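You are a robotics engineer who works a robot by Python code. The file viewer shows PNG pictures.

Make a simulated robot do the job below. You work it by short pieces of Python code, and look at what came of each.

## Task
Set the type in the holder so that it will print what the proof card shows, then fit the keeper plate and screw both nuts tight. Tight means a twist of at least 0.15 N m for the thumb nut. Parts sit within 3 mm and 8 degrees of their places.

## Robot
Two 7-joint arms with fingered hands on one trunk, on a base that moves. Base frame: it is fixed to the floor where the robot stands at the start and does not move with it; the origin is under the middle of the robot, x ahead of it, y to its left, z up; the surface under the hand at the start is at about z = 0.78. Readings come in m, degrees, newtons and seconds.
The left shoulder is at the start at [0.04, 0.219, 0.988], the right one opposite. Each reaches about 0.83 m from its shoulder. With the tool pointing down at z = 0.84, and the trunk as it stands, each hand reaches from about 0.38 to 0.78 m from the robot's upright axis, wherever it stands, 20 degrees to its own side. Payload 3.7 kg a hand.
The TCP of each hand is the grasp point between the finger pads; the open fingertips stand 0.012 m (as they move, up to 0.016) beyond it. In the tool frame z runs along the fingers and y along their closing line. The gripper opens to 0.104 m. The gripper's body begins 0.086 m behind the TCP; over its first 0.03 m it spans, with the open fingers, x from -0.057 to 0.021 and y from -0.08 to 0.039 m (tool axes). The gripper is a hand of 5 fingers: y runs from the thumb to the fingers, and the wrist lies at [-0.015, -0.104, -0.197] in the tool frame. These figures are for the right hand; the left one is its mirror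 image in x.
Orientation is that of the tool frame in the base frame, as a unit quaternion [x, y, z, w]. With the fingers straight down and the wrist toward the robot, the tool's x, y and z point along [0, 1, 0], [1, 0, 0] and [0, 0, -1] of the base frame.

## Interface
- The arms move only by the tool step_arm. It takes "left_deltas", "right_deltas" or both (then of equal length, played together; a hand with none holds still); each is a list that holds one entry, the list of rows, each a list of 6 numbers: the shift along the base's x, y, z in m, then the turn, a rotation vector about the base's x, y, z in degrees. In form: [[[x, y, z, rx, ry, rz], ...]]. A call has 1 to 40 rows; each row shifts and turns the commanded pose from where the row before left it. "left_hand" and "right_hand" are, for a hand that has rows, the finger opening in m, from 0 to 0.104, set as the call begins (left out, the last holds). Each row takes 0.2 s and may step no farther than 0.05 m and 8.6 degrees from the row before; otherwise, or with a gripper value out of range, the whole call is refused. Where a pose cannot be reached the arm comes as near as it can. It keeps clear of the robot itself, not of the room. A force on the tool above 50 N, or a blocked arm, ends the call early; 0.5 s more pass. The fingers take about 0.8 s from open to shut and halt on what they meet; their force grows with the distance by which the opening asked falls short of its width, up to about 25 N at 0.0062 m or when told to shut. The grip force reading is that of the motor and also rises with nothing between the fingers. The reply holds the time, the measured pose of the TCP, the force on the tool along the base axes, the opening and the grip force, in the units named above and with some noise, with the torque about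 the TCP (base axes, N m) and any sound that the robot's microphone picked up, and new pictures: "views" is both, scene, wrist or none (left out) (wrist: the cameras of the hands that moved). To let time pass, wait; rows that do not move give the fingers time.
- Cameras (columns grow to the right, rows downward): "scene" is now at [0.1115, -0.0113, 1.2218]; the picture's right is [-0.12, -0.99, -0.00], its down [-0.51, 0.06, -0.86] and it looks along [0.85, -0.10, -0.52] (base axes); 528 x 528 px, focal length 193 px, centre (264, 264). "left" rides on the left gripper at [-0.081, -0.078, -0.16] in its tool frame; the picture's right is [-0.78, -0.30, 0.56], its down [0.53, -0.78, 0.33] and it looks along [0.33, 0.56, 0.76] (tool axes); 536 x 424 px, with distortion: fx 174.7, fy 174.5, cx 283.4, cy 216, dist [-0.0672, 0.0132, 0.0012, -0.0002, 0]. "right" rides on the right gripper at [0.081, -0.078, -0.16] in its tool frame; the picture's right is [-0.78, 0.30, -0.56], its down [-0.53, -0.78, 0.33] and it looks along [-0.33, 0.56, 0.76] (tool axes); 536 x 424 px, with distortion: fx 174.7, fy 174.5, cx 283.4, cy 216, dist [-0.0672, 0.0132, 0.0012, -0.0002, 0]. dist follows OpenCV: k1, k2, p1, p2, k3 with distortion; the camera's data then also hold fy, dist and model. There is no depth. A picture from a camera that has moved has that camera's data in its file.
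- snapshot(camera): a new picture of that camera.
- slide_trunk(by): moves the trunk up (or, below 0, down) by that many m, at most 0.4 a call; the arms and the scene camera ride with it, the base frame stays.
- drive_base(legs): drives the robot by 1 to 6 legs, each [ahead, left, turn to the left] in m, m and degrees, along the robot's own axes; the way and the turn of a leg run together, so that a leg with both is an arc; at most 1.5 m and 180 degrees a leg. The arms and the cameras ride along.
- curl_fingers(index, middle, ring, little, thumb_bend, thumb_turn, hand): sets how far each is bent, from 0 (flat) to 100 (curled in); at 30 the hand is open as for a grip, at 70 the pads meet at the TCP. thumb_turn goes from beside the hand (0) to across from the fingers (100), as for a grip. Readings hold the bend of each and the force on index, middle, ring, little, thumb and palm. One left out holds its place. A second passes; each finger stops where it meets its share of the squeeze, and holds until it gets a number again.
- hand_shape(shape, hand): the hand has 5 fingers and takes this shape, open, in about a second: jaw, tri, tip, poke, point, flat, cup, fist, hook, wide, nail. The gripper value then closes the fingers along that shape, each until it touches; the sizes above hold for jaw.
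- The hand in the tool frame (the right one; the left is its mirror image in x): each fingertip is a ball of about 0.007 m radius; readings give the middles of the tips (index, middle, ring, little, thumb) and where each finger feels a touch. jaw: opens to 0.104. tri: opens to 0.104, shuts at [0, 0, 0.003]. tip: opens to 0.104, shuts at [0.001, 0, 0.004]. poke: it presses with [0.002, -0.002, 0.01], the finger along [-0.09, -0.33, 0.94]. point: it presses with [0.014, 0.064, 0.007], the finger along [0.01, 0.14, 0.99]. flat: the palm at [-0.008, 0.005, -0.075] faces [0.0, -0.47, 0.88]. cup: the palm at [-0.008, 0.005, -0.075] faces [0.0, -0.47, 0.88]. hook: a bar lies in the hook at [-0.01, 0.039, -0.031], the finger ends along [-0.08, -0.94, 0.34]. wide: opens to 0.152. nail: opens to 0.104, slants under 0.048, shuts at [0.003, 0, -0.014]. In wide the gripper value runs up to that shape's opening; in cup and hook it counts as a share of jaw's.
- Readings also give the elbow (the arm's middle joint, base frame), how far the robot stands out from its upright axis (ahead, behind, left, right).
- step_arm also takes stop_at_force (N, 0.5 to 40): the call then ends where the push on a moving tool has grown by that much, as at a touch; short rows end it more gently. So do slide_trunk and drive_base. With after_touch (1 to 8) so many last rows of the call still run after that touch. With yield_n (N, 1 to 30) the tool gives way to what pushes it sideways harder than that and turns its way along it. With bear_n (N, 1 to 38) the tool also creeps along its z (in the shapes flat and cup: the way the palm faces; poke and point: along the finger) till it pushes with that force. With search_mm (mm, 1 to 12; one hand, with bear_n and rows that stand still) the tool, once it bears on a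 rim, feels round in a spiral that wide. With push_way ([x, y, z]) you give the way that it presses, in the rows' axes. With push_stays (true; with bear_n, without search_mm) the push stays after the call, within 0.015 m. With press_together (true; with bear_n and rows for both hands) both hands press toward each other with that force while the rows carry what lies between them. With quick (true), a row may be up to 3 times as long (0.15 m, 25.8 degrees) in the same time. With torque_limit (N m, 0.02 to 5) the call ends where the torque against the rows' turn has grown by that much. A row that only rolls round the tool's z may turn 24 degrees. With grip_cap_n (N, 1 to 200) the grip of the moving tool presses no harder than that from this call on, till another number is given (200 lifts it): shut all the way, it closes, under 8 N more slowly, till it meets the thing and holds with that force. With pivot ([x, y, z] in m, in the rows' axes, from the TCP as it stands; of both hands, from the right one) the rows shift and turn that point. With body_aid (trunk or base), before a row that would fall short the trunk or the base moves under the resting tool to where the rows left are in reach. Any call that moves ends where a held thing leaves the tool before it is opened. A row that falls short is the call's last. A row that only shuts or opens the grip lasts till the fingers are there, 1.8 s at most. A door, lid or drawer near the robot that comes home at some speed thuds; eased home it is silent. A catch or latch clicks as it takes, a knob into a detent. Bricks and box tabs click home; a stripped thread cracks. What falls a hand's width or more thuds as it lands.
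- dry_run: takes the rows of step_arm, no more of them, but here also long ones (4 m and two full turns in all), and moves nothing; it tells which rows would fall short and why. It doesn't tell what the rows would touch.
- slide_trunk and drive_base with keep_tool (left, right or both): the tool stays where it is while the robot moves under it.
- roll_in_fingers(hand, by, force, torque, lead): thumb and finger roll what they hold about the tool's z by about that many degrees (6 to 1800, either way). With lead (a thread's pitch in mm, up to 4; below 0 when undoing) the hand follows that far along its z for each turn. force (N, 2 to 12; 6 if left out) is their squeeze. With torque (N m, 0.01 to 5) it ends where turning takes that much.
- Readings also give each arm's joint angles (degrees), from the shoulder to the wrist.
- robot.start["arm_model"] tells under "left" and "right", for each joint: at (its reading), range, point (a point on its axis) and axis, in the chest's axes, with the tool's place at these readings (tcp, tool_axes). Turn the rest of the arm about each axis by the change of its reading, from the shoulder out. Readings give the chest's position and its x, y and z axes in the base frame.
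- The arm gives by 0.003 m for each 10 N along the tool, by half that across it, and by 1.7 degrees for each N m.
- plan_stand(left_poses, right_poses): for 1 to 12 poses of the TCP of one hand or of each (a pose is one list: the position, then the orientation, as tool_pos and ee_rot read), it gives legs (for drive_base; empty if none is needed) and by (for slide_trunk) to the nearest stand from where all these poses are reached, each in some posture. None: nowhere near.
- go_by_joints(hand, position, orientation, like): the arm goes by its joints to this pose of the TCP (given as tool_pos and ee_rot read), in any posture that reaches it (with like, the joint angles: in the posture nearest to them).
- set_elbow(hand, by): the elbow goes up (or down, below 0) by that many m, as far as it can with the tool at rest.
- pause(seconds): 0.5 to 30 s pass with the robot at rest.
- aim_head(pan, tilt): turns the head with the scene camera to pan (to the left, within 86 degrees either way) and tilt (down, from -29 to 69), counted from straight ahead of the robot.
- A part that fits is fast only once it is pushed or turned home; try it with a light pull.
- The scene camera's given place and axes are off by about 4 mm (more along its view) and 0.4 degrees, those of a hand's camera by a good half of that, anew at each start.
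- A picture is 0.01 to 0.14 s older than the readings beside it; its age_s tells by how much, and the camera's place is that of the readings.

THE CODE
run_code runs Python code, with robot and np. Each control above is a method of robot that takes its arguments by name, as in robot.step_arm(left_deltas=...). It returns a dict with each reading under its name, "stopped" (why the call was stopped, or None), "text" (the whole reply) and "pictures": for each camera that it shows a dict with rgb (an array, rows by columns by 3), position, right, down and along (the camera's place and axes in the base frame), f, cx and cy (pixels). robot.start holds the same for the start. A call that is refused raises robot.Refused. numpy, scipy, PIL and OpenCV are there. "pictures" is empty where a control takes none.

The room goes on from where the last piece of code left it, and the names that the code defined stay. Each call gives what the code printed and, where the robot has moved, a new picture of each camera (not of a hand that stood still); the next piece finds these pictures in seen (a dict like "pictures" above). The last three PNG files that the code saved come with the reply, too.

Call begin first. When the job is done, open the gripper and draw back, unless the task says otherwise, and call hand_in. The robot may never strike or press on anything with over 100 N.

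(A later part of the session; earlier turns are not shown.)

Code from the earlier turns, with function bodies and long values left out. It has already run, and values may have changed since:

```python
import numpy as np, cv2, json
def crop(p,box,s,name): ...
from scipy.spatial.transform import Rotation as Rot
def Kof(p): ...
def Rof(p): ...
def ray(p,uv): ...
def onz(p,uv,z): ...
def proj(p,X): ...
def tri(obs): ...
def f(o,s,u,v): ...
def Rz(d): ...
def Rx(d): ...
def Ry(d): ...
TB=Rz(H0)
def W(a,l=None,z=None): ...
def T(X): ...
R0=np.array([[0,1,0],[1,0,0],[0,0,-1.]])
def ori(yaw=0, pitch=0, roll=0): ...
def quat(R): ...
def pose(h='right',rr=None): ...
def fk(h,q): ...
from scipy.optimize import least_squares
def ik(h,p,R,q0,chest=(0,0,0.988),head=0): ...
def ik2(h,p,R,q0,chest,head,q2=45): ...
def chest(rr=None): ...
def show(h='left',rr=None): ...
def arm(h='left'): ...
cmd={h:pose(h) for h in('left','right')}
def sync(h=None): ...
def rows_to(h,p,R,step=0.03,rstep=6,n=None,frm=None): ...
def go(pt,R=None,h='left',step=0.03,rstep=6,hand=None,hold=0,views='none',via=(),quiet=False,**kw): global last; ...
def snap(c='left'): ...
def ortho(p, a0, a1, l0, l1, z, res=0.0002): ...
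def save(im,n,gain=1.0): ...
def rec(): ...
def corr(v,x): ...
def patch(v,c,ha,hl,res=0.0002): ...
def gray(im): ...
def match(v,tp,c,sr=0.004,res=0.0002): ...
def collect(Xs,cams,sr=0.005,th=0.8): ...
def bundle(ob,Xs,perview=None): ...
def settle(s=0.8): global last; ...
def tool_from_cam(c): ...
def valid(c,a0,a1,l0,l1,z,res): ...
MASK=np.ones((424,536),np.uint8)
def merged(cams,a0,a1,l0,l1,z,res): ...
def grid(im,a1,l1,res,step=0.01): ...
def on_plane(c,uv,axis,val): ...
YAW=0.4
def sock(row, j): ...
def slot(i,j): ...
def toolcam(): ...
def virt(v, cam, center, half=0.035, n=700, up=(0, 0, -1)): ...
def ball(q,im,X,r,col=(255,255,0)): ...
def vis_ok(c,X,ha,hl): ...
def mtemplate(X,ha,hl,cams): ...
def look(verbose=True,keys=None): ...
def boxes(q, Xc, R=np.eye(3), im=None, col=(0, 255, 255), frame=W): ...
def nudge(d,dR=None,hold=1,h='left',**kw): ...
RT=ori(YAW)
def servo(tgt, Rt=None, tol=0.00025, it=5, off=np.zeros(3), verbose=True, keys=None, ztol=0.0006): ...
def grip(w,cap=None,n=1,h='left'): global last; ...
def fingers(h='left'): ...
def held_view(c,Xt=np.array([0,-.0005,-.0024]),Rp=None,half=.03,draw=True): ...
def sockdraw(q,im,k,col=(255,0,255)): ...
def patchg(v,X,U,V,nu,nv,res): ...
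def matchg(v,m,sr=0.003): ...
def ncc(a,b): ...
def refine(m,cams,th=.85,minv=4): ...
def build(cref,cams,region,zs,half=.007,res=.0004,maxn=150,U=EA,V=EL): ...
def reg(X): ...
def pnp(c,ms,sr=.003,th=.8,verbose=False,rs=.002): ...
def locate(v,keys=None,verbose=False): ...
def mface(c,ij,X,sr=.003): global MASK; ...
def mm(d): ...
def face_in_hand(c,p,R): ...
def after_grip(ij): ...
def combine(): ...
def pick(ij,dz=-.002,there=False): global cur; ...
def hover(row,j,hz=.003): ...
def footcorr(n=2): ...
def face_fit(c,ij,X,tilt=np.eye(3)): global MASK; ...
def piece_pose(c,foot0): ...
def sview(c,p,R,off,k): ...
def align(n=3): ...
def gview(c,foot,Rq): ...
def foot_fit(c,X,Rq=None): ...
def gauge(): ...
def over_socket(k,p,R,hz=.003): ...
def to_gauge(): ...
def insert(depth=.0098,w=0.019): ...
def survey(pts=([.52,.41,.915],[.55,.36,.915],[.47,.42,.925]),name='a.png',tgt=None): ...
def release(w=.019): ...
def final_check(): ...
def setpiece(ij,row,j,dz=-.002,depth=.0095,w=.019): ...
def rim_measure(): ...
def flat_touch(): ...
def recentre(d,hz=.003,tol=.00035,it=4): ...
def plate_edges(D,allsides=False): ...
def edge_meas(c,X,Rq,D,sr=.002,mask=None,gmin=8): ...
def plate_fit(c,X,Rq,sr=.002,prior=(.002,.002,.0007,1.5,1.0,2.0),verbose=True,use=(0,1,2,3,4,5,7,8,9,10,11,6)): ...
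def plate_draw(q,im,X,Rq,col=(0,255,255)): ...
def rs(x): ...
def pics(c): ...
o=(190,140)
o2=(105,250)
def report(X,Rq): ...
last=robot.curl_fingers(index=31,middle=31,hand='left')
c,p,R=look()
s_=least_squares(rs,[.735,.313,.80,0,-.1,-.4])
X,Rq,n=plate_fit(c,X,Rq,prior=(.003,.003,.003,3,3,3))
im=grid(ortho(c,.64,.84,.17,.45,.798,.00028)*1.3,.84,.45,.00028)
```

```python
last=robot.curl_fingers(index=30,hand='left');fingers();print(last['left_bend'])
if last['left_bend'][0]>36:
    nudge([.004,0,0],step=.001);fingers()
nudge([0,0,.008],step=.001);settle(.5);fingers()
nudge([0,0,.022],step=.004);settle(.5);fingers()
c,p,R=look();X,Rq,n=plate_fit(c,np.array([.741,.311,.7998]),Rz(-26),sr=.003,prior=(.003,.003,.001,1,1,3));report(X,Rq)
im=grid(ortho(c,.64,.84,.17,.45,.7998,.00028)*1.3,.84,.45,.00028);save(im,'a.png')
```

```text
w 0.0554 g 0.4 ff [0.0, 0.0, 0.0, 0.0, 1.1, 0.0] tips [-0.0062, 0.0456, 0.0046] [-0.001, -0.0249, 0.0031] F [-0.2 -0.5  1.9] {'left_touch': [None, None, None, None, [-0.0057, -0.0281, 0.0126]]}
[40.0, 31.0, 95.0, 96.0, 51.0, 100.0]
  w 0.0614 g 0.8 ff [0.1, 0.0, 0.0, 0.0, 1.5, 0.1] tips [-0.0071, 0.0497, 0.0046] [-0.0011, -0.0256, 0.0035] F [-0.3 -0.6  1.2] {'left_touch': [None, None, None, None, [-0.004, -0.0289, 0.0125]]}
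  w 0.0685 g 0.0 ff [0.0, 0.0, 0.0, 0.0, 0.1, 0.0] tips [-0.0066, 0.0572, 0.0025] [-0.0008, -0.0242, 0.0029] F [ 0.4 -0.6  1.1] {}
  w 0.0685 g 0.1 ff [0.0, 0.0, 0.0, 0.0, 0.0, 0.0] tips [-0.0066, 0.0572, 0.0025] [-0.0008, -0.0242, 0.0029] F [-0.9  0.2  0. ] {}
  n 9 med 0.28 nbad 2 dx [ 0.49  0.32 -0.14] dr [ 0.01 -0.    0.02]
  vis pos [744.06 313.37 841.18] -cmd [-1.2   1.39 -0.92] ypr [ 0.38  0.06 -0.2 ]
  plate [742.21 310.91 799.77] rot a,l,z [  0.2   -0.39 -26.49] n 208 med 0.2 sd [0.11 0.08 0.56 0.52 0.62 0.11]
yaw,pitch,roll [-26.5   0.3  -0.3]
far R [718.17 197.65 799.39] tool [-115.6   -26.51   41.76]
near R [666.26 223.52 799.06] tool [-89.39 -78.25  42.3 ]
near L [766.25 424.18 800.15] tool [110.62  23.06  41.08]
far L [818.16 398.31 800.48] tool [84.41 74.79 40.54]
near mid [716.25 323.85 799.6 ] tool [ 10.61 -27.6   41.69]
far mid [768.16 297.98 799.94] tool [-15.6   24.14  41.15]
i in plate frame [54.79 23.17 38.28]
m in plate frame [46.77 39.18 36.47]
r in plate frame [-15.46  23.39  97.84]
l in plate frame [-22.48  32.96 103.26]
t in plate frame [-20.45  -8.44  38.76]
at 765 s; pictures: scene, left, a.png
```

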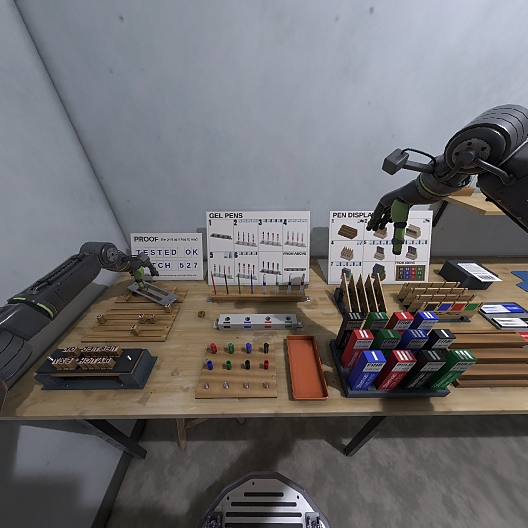

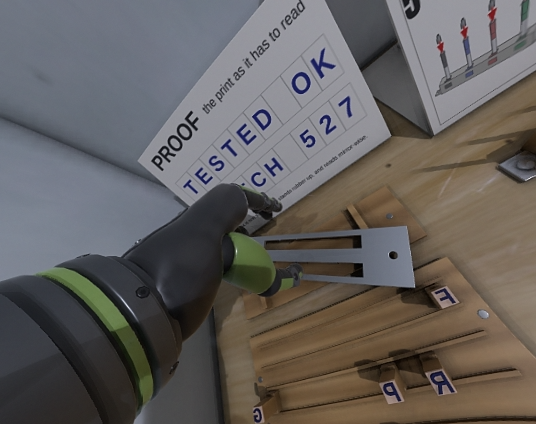

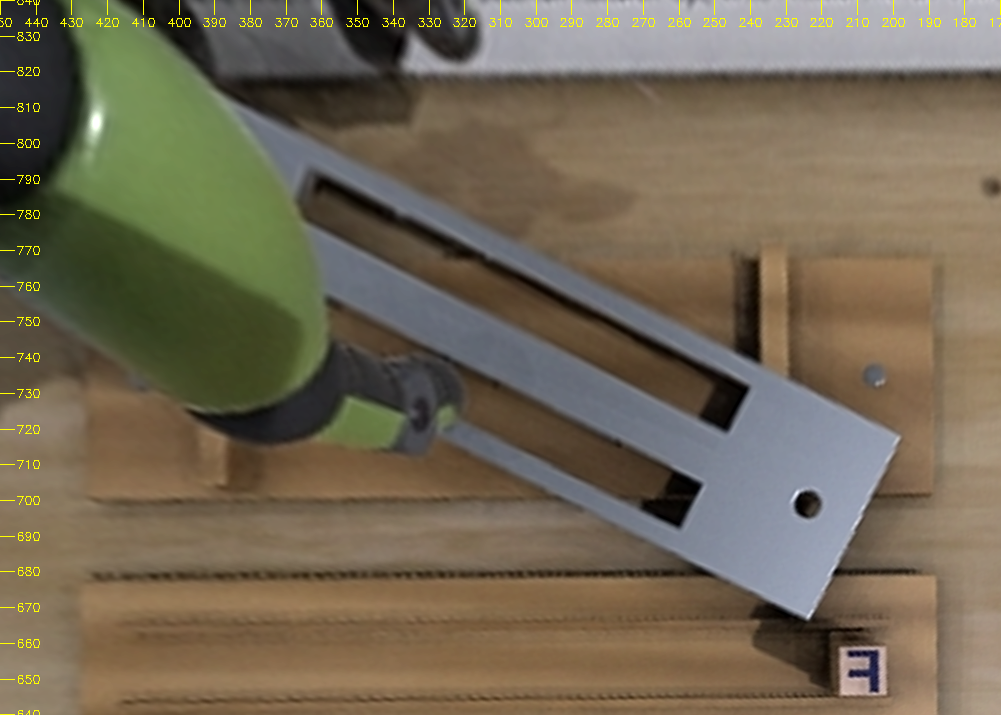

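```python
PX=np.array([.7422,.3109,.7998]);PYAW=-26.5;RG=ori(PYAW)
sync('left');nudge([0,0,.015])
last=robot.hand_shape(shape='tri',hand='left');grip(.074,cap=6,n=4);print(last['left_fingertips'],last['left_shape'])
go(PX+[0,0,.035],RG,hold=1,quiet=True);settle(.5);arm()
def plate_rel(X0=None,R0_=None,prior=(.002,.002,.0005,.3,.3,1.),verbose=True):
    c,p,R=look(False);X,Rq,n=plate_fit(c,PX if X0 is None else X0,Rz(PYAW) if R0_ is None else R0_,prior=prior,verbose=verbose)
    off=R.T@W(X-p);Rr_=R.T@TB@Rq
    if verbose: print('  in tool',mm(off),'rot',Rot.from_matrix(R0@Rr_).as_rotvec(degrees=True).round(2))
    return c,p,R,X,Rq,off,Rr_
c,p,R,X,Rq,off,Rr_=plate_rel()
er=Rot.from_matrix(TB@Rz(Rot.from_matrix(Rq).as_euler('ZXY',degrees=True)[0])@R0@R.T).as_rotvec(degrees=True);print(er)
e=X+[0,0,.030]-p;nudge(e,Rot.from_rotvec(er,degrees=True).as_matrix(),hold=0)
nudge([0,0,-.0275],step=.007,stop_at_force=3);print(last['stopped']);settle(.5)
c,p,R,X,Rq,off,Rr_=plate_rel();print(last['left_fingertips']);arm()
```

```text
[[-0.0092, 0.0442, 0.0035], [0.0086, 0.0433, 0.0043], [0.0253, -0.006, -0.0564], [0.035, -0.0078, -0.0619], [0.0009, -0.0451, 0.0024]] tri
q [74.5, 39.2, -54.4, 29.8, 87.4, -64.0, -45.5] elbow [0.373 0.286 1.035] chest [-0.0025, -0.1454, 1.0906]
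  plate [742.26 310.72 800.  ] rot a,l,z [  0.14  -0.18 -26.51] n 210 med 0.1 sd [0.08 0.09 0.21 0.12 0.27 0.08]
  in tool [-1.45 -1.11 34.47] rot [ 0.31 -0.21 -0.02]
[ 0.0006 -0.1407 -0.0243]
None
  plate [742.33 310.65 799.93] rot a,l,z [  0.08  -0.15 -26.54] n 181 med 0.1 sd [0.09 0.09 0.18 0.1  0.25 0.08]
  in tool [-0.01 -0.02  2.66] rot [ 0.25 -0.22 -0.08]
[[-0.0092, 0.0442, 0.0035], [0.0086, 0.0433, 0.0043], [0.0253, -0.006, -0.0564], [0.035, -0.0078, -0.0619], [0.0009, -0.0451, 0.0024]]
q [71.5, 37.9, -53.1, 27.6, 87.9, -61.3, -48.2] elbow [0.372 0.281 1.02 ] chest [-0.0025, -0.1454, 1.0906]
at 772 s; pictures: scene, left
```

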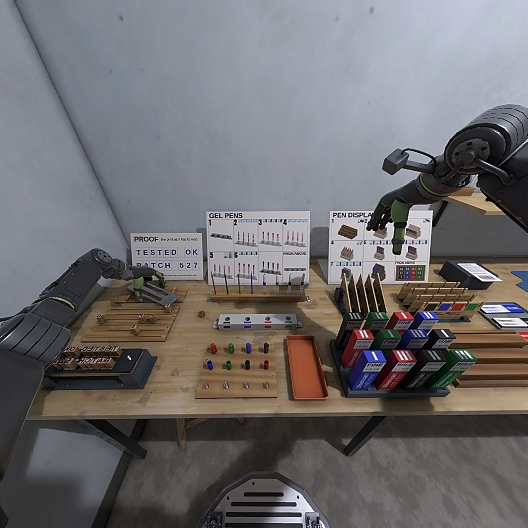

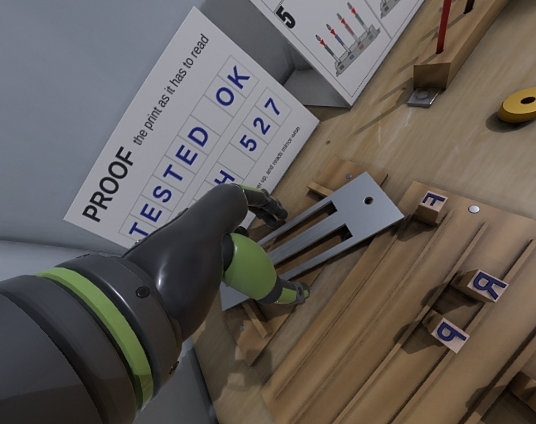

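```python
grip(.063,cap=5,n=3);grip(0.0,cap=5,n=1);fingers();print(last['left_fingertips'])
assert last['left_gripper_width']>.05
M0=MASK.copy()
MASK=np.ones((424,536),np.uint8)
cv2.fillPoly(MASK,[np.array([(0,270),(120,245),(180,205),(220,178),(245,182),(268,192),(292,212),(290,232),(262,232),(282,266),(300,270),(312,282),(308,298),(268,308),(222,288),(185,345),(175,375),(140,424),(0,424)])],0)
PS={}
def held(verbose=True,prior=(.002,.002,.0012,1.5,1.5,2.)):
    c,p,R=look(False);X,Rq,n=plate_fit(c,p+T(R@PS['off']),TB.T@R@PS['R'],prior=prior,verbose=verbose)
    assert n>60
    PS['off']=R.T@W(X-p);PS['R']=R.T@TB@Rq
    if verbose: print('  in tool',mm(PS['off']),'rot',Rot.from_matrix(R0@PS['R']).as_rotvec(degrees=True).round(2),'w',last['left_gripper_width'],last['left_finger forces'])
    return c,p,R,X,Rq
PS.update(off=off,R=Rr_);held()
nudge([0,0,.005],step=.0015);settle(.6);held();fingers()
for i in range(3): settle(4);c,p,R,X,Rq=held()
fingers();print(last.get('left_mean force'))
```

```text
w 0.0543 g 5.4 ff [2.2, 2.3, 0.0, 0.0, 4.6, 0.0] tips [-0.0088, 0.0339, 0.0043] [-0.0005, -0.0345, 0.0027] F [-0.3 -0.6  1. ] {'left_touch': [[-0.0081, 0.0287, 0.0043], [0.0091, 0.0292, 0.0042], None, None, [0.0002, -0.0285, 0.0029]]}
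[[-0.0088, 0.0339, 0.0043], [0.0093, 0.0343, 0.0038], [0.0249, -0.0074, -0.0606], [0.0365, -0.008, -0.0659], [-0.0005, -0.0345, 0.0027]]
  plate [742.11 310.84 799.78] rot a,l,z [  0.14  -0.67 -26.56] n 198 med 0.1 sd [0.09 0.1  0.21 0.11 0.33 0.09]
  in tool [0.04 0.17 2.5 ] rot [ 0.42 -0.68 -0.09] w 0.0543 [2.2, 2.3, 0.0, 0.0, 4.6, 0.0]
  plate [741.4  310.4  804.15] rot a,l,z [  1.16  -0.66 -26.14] n 189 med 0.1 sd [0.09 0.1  0.21 0.11 0.32 0.09]
  in tool [-0.09 -0.05  3.01] rot [ 1.39 -0.42  0.3 ] w 0.0545 [2.2, 2.0, 0.0, 0.0, 4.1, 0.0]
  w 0.0545 g 4.6 ff [2.2, 2.0, 0.0, 0.0, 4.1, 0.0] tips [-0.0088, 0.0339, 0.0043] [0.0002, -0.0355, 0.0028] F [ 0.6  0.1 -0.6] {'left_touch': [[-0.008, 0.028, 0.0042], [0.0089, 0.0276, 0.005], None, None, [-0.0001, -0.0298, 0.0027]]}
  plate [741.36 310.5  804.18] rot a,l,z [  1.77  -0.36 -26.6 ] n 193 med 0.1 sd [0.09 0.1  0.21 0.11 0.31 0.08]
  in tool [-0.01 -0.18  2.93] rot [ 1.94 -0.02 -0.15] w 0.0537 [2.2, 2.1, 0.0, 0.0, 4.4, 0.0]
  plate [741.68 310.98 804.12] rot a,l,z [  0.39   0.38 -26.87] n 190 med 0.1 sd [0.09 0.1  0.21 0.11 0.32 0.09]
  in tool [ 0.56 -0.09  2.98] rot [ 0.45  0.38 -0.43] w 0.0535 [2.2, 2.1, 0.0, 0.0, 4.3, 0.0]
  plate [741.47 310.66 804.09] rot a,l,z [  0.3    0.38 -26.34] n 195 med 0.1 sd [0.09 0.1  0.21 0.11 0.31 0.09]
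  in tool [ 0.17 -0.12  3.05] rot [0.35 0.36 0.1 ] w 0.0537 [2.4, 1.9, 0.1, 0.1, 4.3, 0.1]
  w 0.0537 g 5.0 ff [2.4, 1.9, 0.1, 0.1, 4.3, 0.1] tips [-0.0092, 0.0339, 0.0045] [-0.0004, -0.0365, 0.0028] F [ 0.2 -0.4 -0.8] {'left_touch': [[-0.0088, 0.0275, 0.0049], [0.0078, 0.0287, 0.0042], None, None, [-0.0008, -0.0304, 0.0033]]}
[-0.07, 0.1, -0.87]
at 789 s; pictures: scene, left
```

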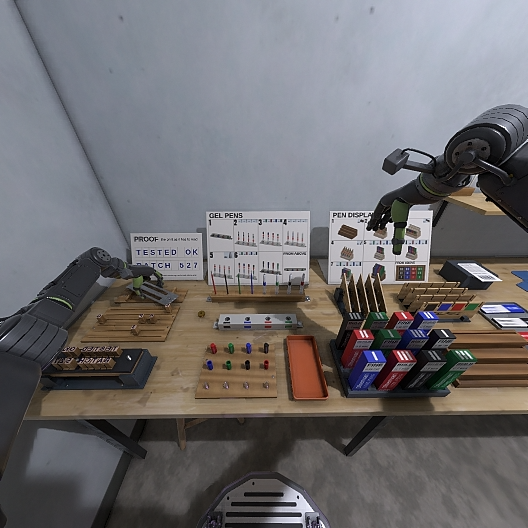

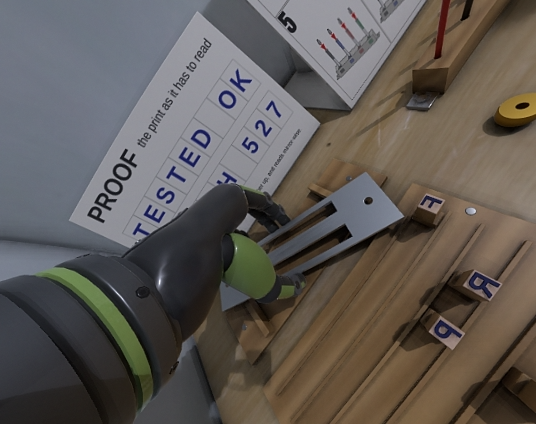

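```python
HC=np.array([.44895,.3111,.845])
p0=T(cmd['left'][0]);nudge([0,0,.012],step=.004,hold=0)
Rn=Rz(26.9)@cmd['left'][1]
go(p0+[0,0,.025],Rn,rstep=3,hold=1,quiet=True);assert not last['stopped'];settle(.5);held()
go([.70,.311,.897],step=.01,via=[[.735,.311,.87]],hold=0,quiet=True);assert not last['stopped']
go([HC[0],HC[1],.897],step=.012,hold=1,quiet=True);assert not last['stopped'];settle(.6);arm()
c,p,R,X,Rq=held();fingers()
def kview(c,X,Rq,name='a.png'):
    im=ortho(c,.40,.50,.18,.43,X[2],.0002)*1.4;im=grid(im,.50,.43,.0002)
    q=dict(position=W([.45,.305,X[2]+100.]),right=W([0,-1.,0]),down=W([-1.,0,0]),along=np.array([0,0,-1.]),f=100/.0002,cx=(.43-.305)/.0002,cy=(.50-.45)/.0002)
    plate_draw(q,im,X,Rq);save(im[:,:1250],name)
kview(c,X,Rq)
```

```text
plate [741.57 310.39 828.81] rot a,l,z [ 1.28 -0.22 -0.24] n 187 med 0.1 sd [0.12 0.08 0.22 0.17 0.32 0.09]
  in tool [ 0.01 -0.22  3.42] rot [ 1.24 -0.02 -0.4 ] w 0.0539 [2.0, 2.4, 0.0, 0.0, 4.5, 0.0]
q [62.5, 106.0, -67.3, 125.2, 76.7, -48.7, 28.7] elbow [0.068 0.411 1.132] chest [-0.0034, -0.1456, 1.0902]
  plate [450.66 312.47 892.94] rot a,l,z [ 0.71 -0.37 -0.49] n 173 med 0.11 sd [0.12 0.09 0.22 0.18 0.34 0.1 ]
  in tool [0.26 0.04 3.56] rot [ 0.75 -0.15 -1.  ] w 0.0537 [2.4, 2.0, 0.0, 0.1, 4.4, 0.0]
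  w 0.0537 g 5.4 ff [2.4, 2.0, 0.0, 0.1, 4.4, 0.0] tips [-0.0091, 0.034, 0.0039] [0.0016, -0.0343, 0.0022] F [ 0.8  0.5 -1.2] {'left_touch': [[-0.0092, 0.0277, 0.0042], [0.0075, 0.0291, 0.004], None, None, [0.0006, -0.0296, 0.0037]]}
at 801 s; pictures: scene, left, a.png
```

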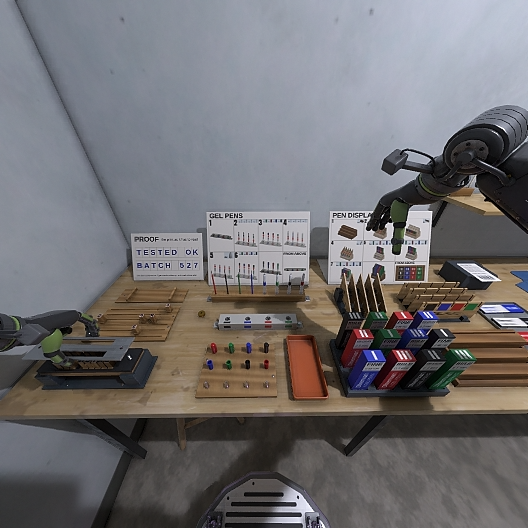

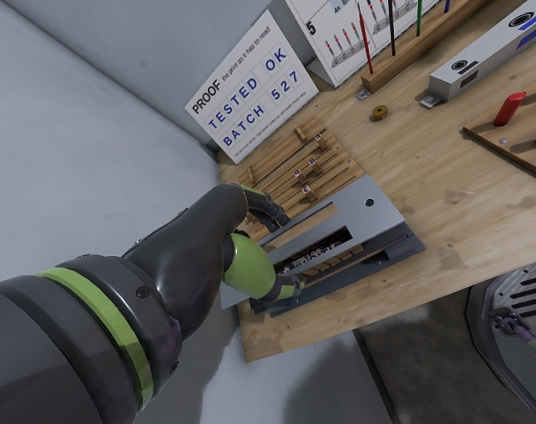

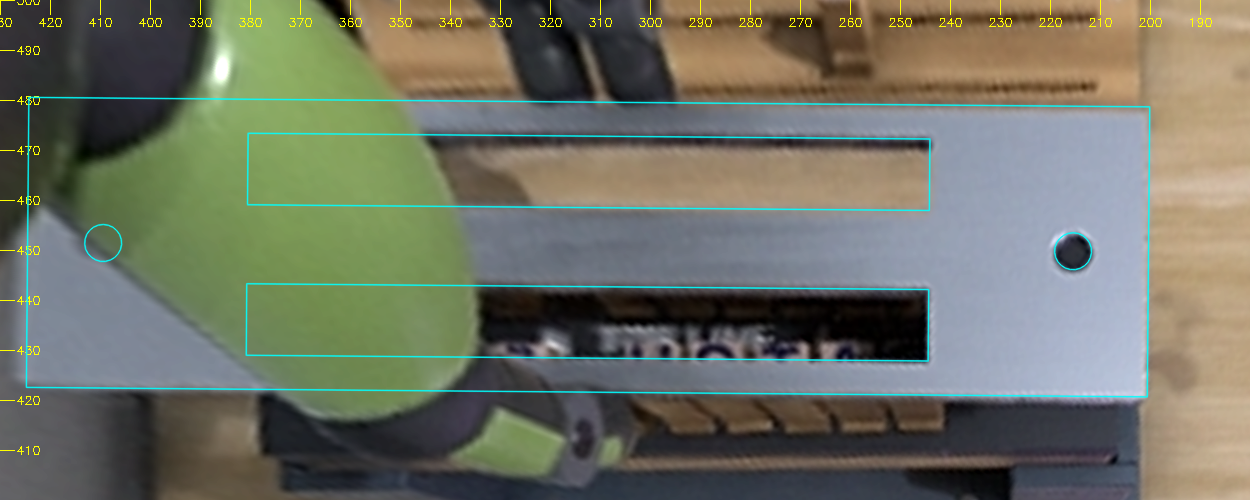

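```python
def plate_servo(z,n=4,tol=.00035,ytol=.22,tgt=None):
    tgt=np.array([HC[0]+.0002,HC[1],z]) if tgt is None else tgt
    for i in range(n+1):
        c,p,R,X,Rq=held(False)
        rv=Rot.from_matrix(Rz(YAW)@Rq.T).as_rotvec(degrees=True);e=tgt-X
        print('  plate err',mm(e),'rot',rv.round(2),'F',np.round(T(last.get('left_mean force',last['left_contact_force'])),1))
        if i==n or(np.abs(e[:2]).max()<tol and abs(e[2])<.0007 and abs(rv[2])<ytol and np.abs(rv[:2]).max()<.9): break
        rv=np.where(np.abs(rv)>[.6,.9,.15],rv,0);dR=Rot.from_rotvec(W(rv),degrees=True).as_matrix()
        e=tgt-(p+T(dR@R@PS['off']));assert np.abs(e).max()<.02
        nudge(e,dR,step=.004,stop_at_force=2.5);assert not last['stopped'];settle(.5)
    return c,p,R,X,Rq
plate_servo(.880,2)
c,p,R,X,Rq=plate_servo(.8726,4);kview(c,X,Rq)
```

```text
plate err [ -1.5   -1.34 -12.94] rot [-0.7   0.32  0.89] F [ 0.3 -0.  -1.1]
  plate err [ 0.77  0.34 -0.21] rot [ 0.04  0.24 -0.93] F [ 0.5 -0.2 -0.6]
  plate err [-0.02  0.02 -0.51] rot [1.85 0.49 0.23] F [-0.5  0.2 -0.5]
  plate err [ 0.03  0.02 -7.92] rot [1.84 0.48 0.21] F [-0.5  0.2 -0.5]
  plate err [ 0.64 -0.18  0.17] rot [-0.45  1.25 -0.18] F [ 0.  -0.  -1.1]
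  plate err [-0.42  0.11  0.1 ] rot [-0.45  0.26 -0.24] F [-0.5  0.3 -0.8]
  plate err [-0.14 -0.56 -0.52] rot [-0.43  0.24  0.24] F [-0.4  0.  -0.7]
  plate err [-0.36  0.37  0.42] rot [-0.55  0.62  0.22] F [-0.1  0.  -1. ]
at 809 s; pictures: scene, left, a.png
```

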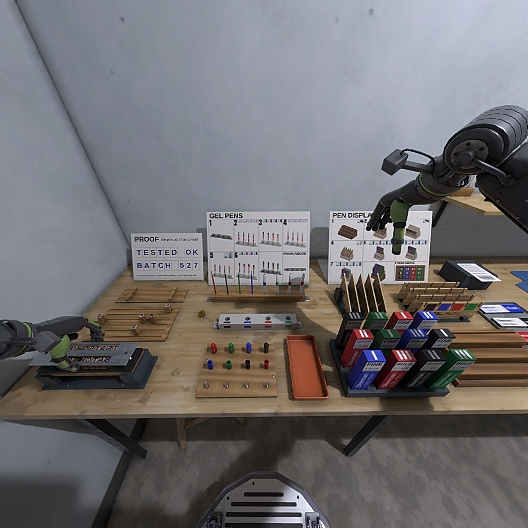

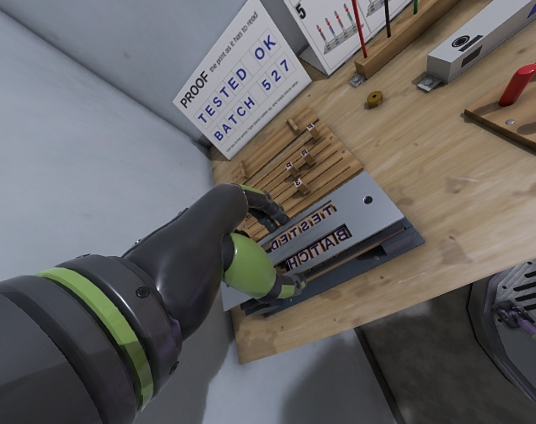

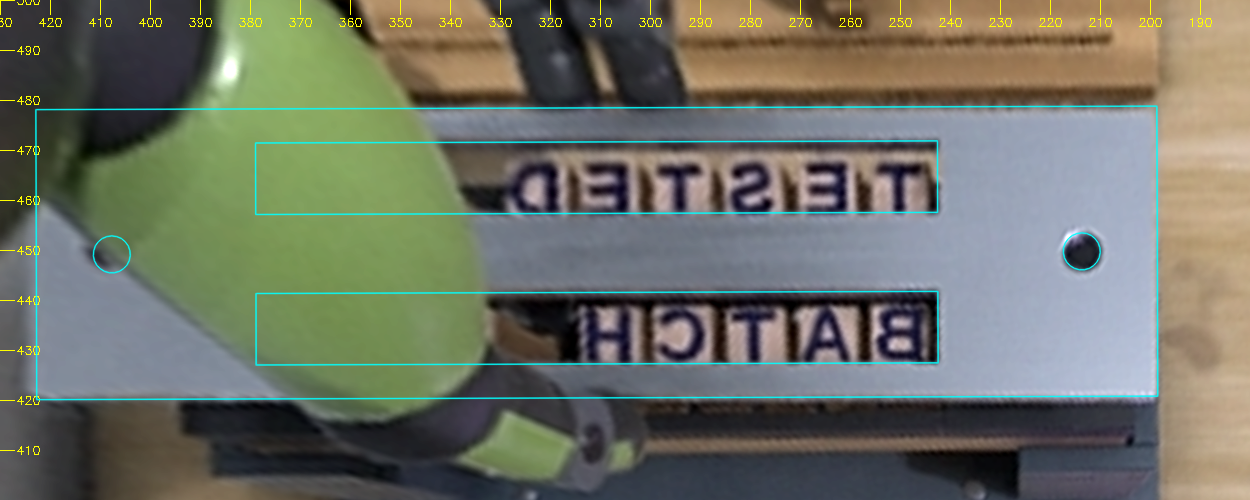

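```python
nudge([-.0002,0,-.0055],step=.001,stop_at_force=1.5,hold=0);print(last['stopped']);settle(.6)
c,p,R,X,Rq=held();fingers();print(last.get('left_mean force'));kview(c,X,Rq)
```

```text
None
  plate [448.98 310.76 867.17] rot a,l,z [ 0.45 -0.04  0.18] n 198 med 0.22 sd [0.12 0.08 0.22 0.16 0.32 0.09]
  in tool [ 0.18 -0.3   3.06] rot [-0.63 -0.97  0.19] w 0.0539 [2.1, 2.1, 0.0, 0.1, 4.2, 0.0]
  w 0.0539 g 5.2 ff [2.1, 2.1, 0.0, 0.1, 4.2, 0.0] tips [-0.0091, 0.034, 0.0039] [0.0007, -0.036, 0.0027] F [ 0.2  0.7 -1. ] {'left_touch': [[-0.0096, 0.028, 0.0038], [0.0086, 0.0286, 0.0035], None, None, [0.0005, -0.0304, 0.0033]]}
[0.45, -0.29, -0.81]
at 811 s; pictures: scene, left, a.png
```

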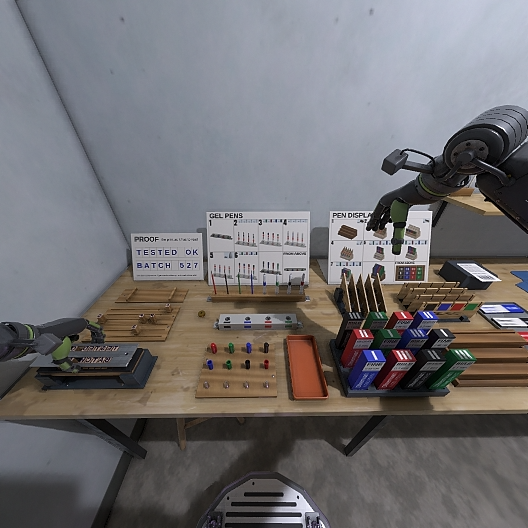

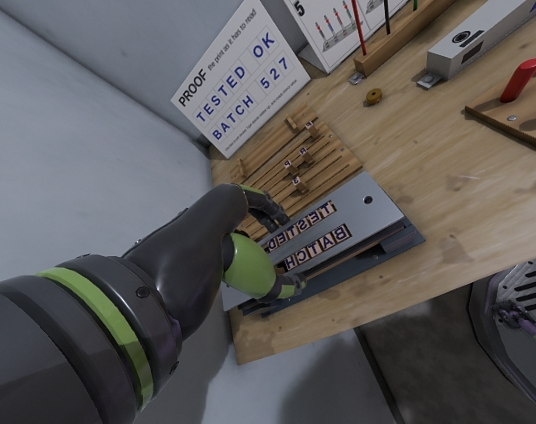

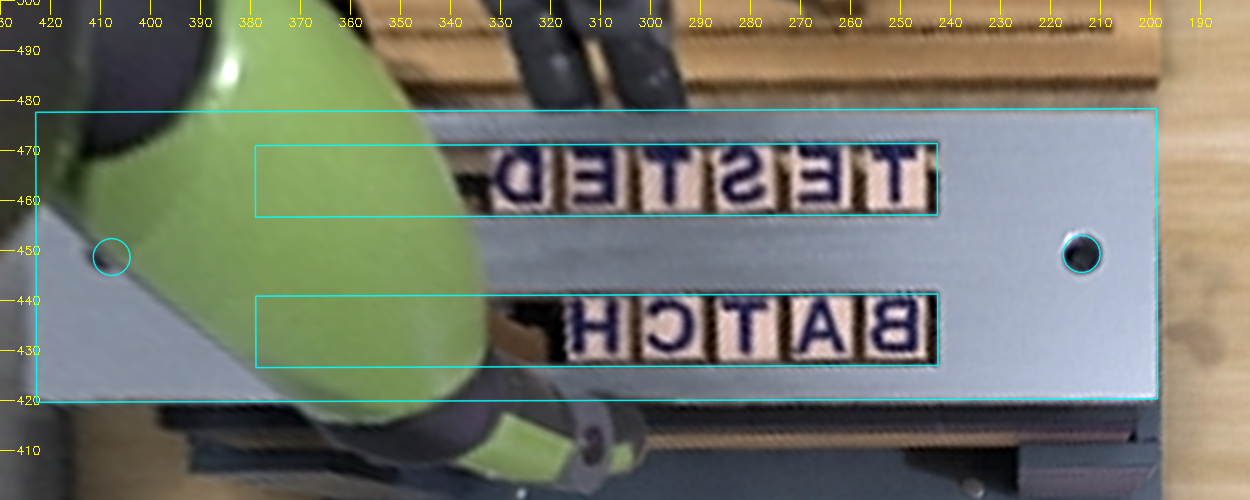

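```python
nudge([0,.0002,-.007],step=.001,stop_at_force=1.5,hold=0);print(last['stopped']);settle(.6)
c,p,R,X,Rq=held(prior=(.002,.002,.002,2.5,2,2));fingers();print(last.get('left_mean force'));kview(c,X,Rq)
```

```text
None
  plate [448.85 310.64 859.12] rot a,l,z [-1.08  0.6   0.29] n 175 med 0.21 sd [0.12 0.08 0.23 0.17 0.37 0.09]
  in tool [ 0.03 -0.39  3.37] rot [-2.16 -0.34  0.25] w 0.0537 [2.3, 2.3, 0.0, 0.1, 4.4, 0.0]
  w 0.0537 g 4.8 ff [2.3, 2.3, 0.0, 0.1, 4.4, 0.0] tips [-0.0075, 0.034, 0.004] [0.0007, -0.036, 0.0027] F [ 1.1 -0.3 -1.4] {'left_touch': [[-0.0076, 0.0277, 0.0041], [0.0084, 0.0286, 0.0039], None, None, [-0.0002, -0.0302, 0.003]]}
[-0.07, 0.17, -1.09]
at 814 s; pictures: scene, left, a.png
```

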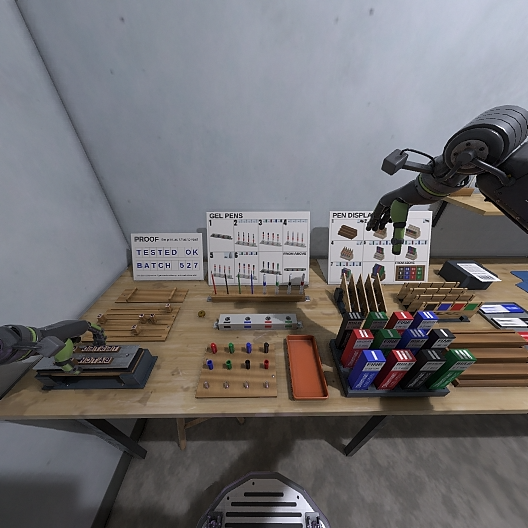

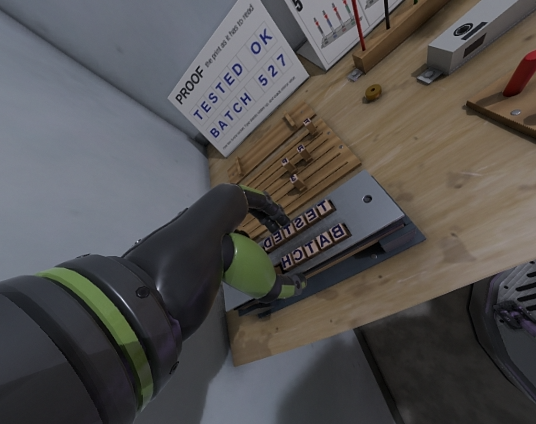

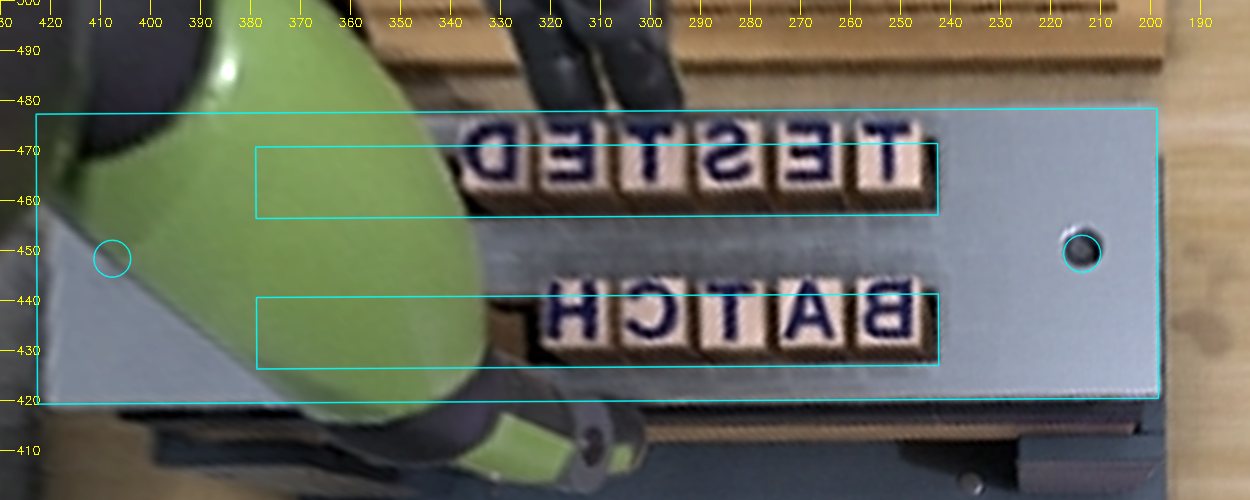

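```python
nudge([0,0,-.005],step=.001,stop_at_force=1.5,hold=0);print(last['stopped']);settle(.6)
c,p,R,X,Rq=held(prior=(.002,.002,.002,2.5,2,2));print(last.get('left_mean force'))
if abs(Rot.from_matrix(Rq).as_rotvec(degrees=True)[0])<2.5:
    nudge([0,0,.8485-X[2]],step=.0008,stop_at_force=1.5,hold=0);print(last['stopped']);settle(.6)
    c,p,R,X,Rq=held(prior=(.002,.002,.002,2.5,2,2));print(last.get('left_mean force'))
fingers();kview(c,X,Rq)
```

```text
None
  plate [449.08 310.91 854.57] rot a,l,z [-0.69  0.62  0.14] n 165 med 0.19 sd [0.12 0.08 0.22 0.16 0.38 0.09]
  in tool [-0.05 -0.49  3.26] rot [-1.76 -0.31  0.11] w 0.0537 [2.2, 2.3, 0.0, 0.1, 4.6, 0.1]
[-0.15, 0.03, -1.09]
None
  plate [448.77 310.55 849.94] rot a,l,z [0.92 1.17 0.37] n 158 med 0.15 sd [0.25 0.08 0.61 0.33 0.42 0.13]
  in tool [-0.09 -0.56  2.03] rot [-0.16  0.31  0.37] w 0.0535 [2.2, 2.7, 0.0, 0.1, 4.0, 0.0]
[0.8, -0.37, -0.2]
  w 0.0535 g 4.9 ff [2.2, 2.7, 0.0, 0.1, 4.0, 0.0] tips [-0.0099, 0.034, 0.0045] [0.0004, -0.0346, 0.0034] F [ 1.3 -0.1  0.1] {'left_touch': [[-0.0098, 0.029, 0.0046], [0.009, 0.0291, 0.0039], None, None, [0.0002, -0.0298, 0.0032]]}
at 818 s; pictures: scene, left, a.png
```

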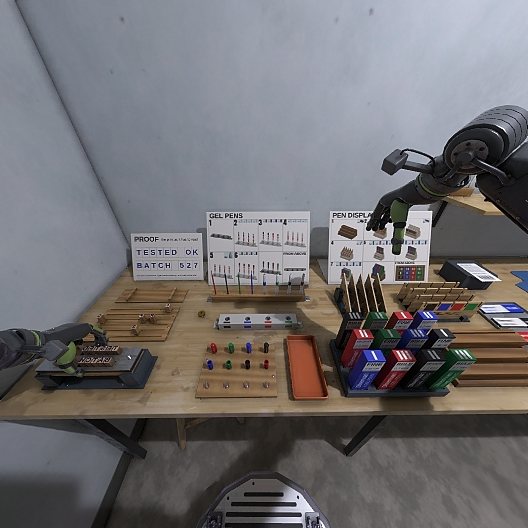

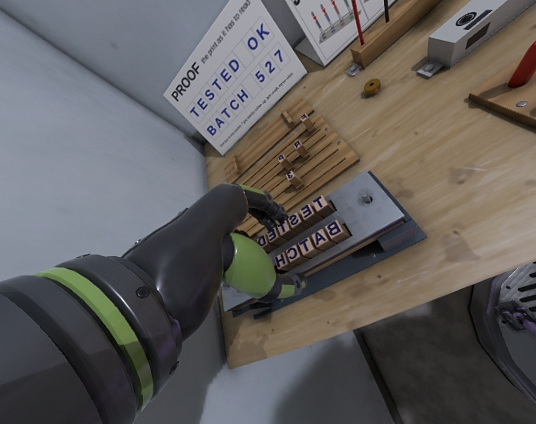

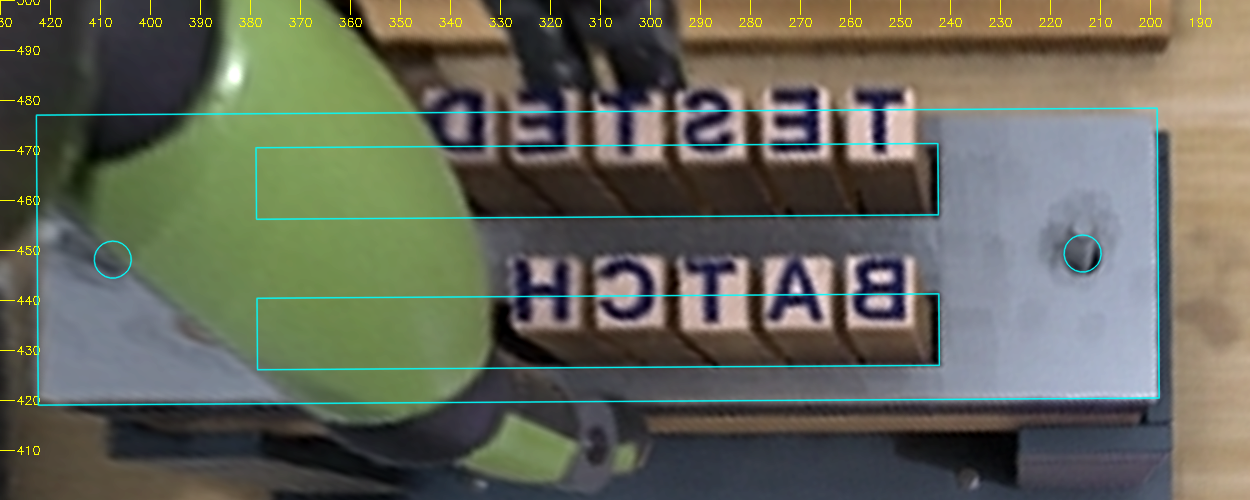

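```python
grip(.078,n=4);fingers()
nudge([0,0,.045],step=.008);nudge([0,0,.02])
last=robot.hand_shape(shape='tip',hand='left');grip(.02,n=4);MASK=M0
CV,out=survey(pts=([.52,.40,.915],[.55,.35,.915],[.50,.33,.925],[.47,.40,.925]))
for c in CV: plate_fit(c,HC+[0,0,.003],Rz(YAW),use=(0,3,6,9))
ims=[np.clip(virt(c,c,W(HC+[0,sg*.09,.005]),half=.035,n=400,up=TB[:,0]*.3+[0,0,1])['rgb']*1.4,0,255) for c,sg in[(CV[2],1),(CV[3],1),(CV[2],-1)]]
save(np.vstack([grid(ortho(CV[1],.415,.485,.19,.43,.848,.0002)*1.4,.485,.43,.0002)[:,:1200],np.hstack(ims)]),'a.png')
```

```text
w 0.0794 g 0.0 ff [0.0, 0.1, 0.0, 0.0, 0.1, 0.0] tips [-0.0091, 0.0458, 0.0039] [0.0003, -0.0482, 0.0029] F [ 0.1 -0.2 -0.8] {}
(0, 0) K [ 0.24 -0.41 -0.13] yaw -0.0 n 4 e 0.11
(0, 1) O [ 0.49 -0.22 -0.11] yaw 0.1 n 4 e 0.1
(0, 3) D [ 0.47 -0.59 -0.18] yaw -0.3 n 4 e 0.08
(0, 4) E [ 0.4  -0.43 -0.09] yaw 0.5 n 4 e 0.09
(0, 5) T [ 0.13 -0.51 -0.18] yaw 0.6 n 4 e 0.11
(0, 6) S [ 0.33  0.07 -0.18] yaw 1.9 n 4 e 0.08
(0, 7) E [ 0.28 -0.32 -0.23] yaw -0.2 n 4 e 0.07
(0, 8) T [ 0.22 -0.6  -0.13] yaw 1.4 n 4 e 0.14
(1, 0) 7 [ 0.26 -0.25 -0.05] yaw 0.1 n 4 e 0.12
(1, 1) 2 [ 0.7  -0.3  -0.12] yaw 0.5 n 4 e 0.11
(1, 2) 5 [ 0.54  0.26 -0.12] yaw -0.7 n 4 e 0.11
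(1, 4) H [ 0.49 -0.77 -0.18] yaw -0.3 n 4 e 0.12
(1, 5) C [ 0.61 -0.6  -0.08] yaw 0.7 n 4 e 0.15
(1, 6) T [ 0.32 -0.67 -0.35] yaw 1.5 n 4 e 0.14
(1, 7) A [ 0.35 -0.73 -0.24] yaw 1.1 n 4 e 0.06
(1, 8) B [ 0.32 -0.42 -0.07] yaw -0.3 n 4 e 0.28
  plate [449.28 309.96 847.72] rot a,l,z [ 0.65 -0.22  0.08] n 155 med 0.1 sd [0.06 0.38 0.22 0.36 0.74 0.05]
  plate [449.29 309.89 847.09] rot a,l,z [1.01 0.07 0.02] n 165 med 0.1 sd [0.04 0.3  0.25 0.33 0.51 0.04]
  plate [449.35 310.42 847.47] rot a,l,z [0.49 0.13 0.17] n 142 med 0.1 sd [0.07 0.19 0.3  0.27 0.55 0.06]
  plate [449.29 311.51 847.16] rot a,l,z [-1.22  2.31 -0.06] n 145 med 0.2 sd [0.08 0.41 0.24 0.44 0.42 0.12]
at 832 s; pictures: scene, left, a.png
```

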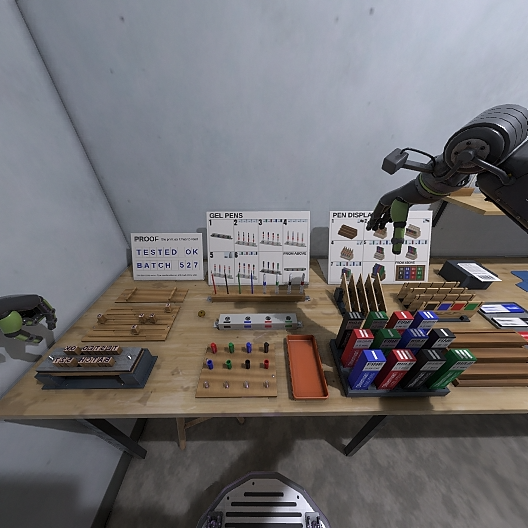

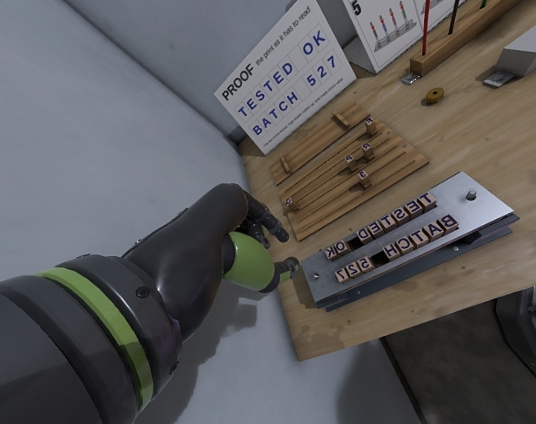

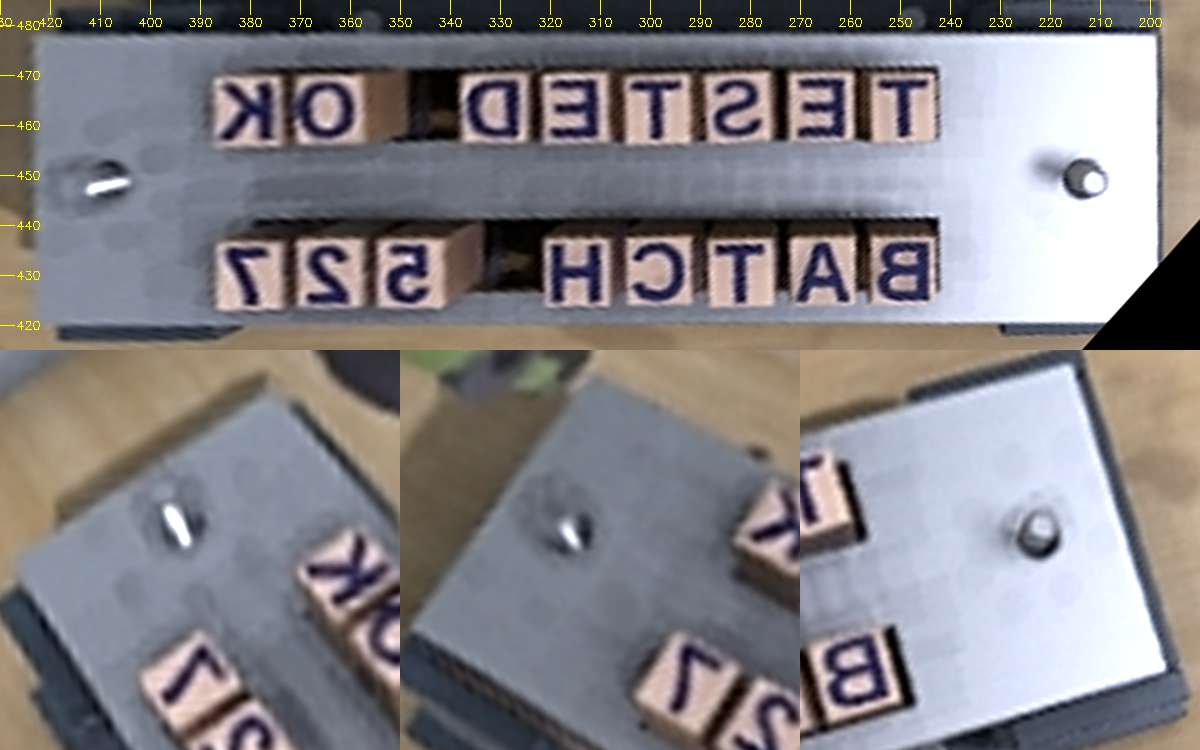

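```python
NV=[];N1=np.array([.6433,.0947,.790])
go([.56,.30,.93],RT,quiet=True)
for pt,o in [([.64,.20,.88],(0,0,0)),([.70,.175,.86],(0,0,0)),([.66,.17,.845],(0,30,0)),([.62,.16,.85],(0,30,0))]:
    R=ori(*o);d=robot.dry_run(left_deltas=[rows_to('left',W(pt),R)])['text']
    if not d.startswith('every row'): print('skip',pt,d);continue
    go(pt,R,quiet=True,step=.02);settle(.5);NV.append(look()[0]);arm()
save(np.vstack([np.hstack([virt(c,c,W(N1-[0,0,.004]),half=.022,n=500,up=TB[:,0]*.2+[0,0,1])['rgb'] for c in NV[i:i+2]]) for i in(0,2)]),'a.png',1.4)
print([T(c['position']) for c in NV])
```

```text
n 43 med 0.13 nbad 4 dx [ 0.16 -0.47 -0.79] dr [0.02 0.02 0.09]
  vis pos [641.34 200.04 878.1 ] -cmd [ 1.34  0.04 -1.9 ] ypr [-0.18  0.16 -0.11]
q [67.1, 60.1, -62.0, 98.5, 58.3, -69.2, 37.2] elbow [0.286 0.363 1.033] chest [-0.0038, -0.1457, 1.0917]
  n 29 med 0.16 nbad 5 dx [ 0.28 -0.16  0.19] dr [ 0.01 -0.14  0.13]
  vis pos [702.26 175.55 859.03] -cmd [ 2.26  0.55 -0.97] ypr [-0.17  0.06  0.11]
q [69.7, 48.5, -64.7, 83.4, 55.6, -66.2, 33.8] elbow [0.337 0.327 1.024] chest [-0.003, -0.1471, 1.0914]
  n 19 med 0.15 nbad 2 dx [ 0.64 -0.07 -0.15] dr [-0.    0.04  0.02]
  vis pos [661.65 170.55 843.79] -cmd [ 1.65  0.55 -1.21] ypr [ 0.09  0.35 30.05]
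q [44.9, 62.2, -58.9, 110.4, 7.5, -46.8, 70.7] elbow [0.246 0.373 0.985] chest [-0.0034, -0.1462, 1.0921]
  n 19 med 0.17 nbad 1 dx [-0.65  0.35 -0.78] dr [0.04 0.02 0.02]
  vis pos [621.78 160.29 849.27] -cmd [ 1.78  0.29 -0.73] ypr [ 0.13  0.38 30.07]
q [43.4, 66.8, -60.1, 120.1, 4.9, -51.8, 75.5] elbow [0.229 0.385 0.994] chest [-0.0044, -0.1462, 1.0881]
[array([0.5654, 0.1181, 1.0349]), array([0.6258, 0.0939, 1.0157]), array([0.5175, 0.088 , 0.9411]), array([0.4776, 0.0776, 0.9465])]
at 842 s; pictures: scene, left, a.png
```

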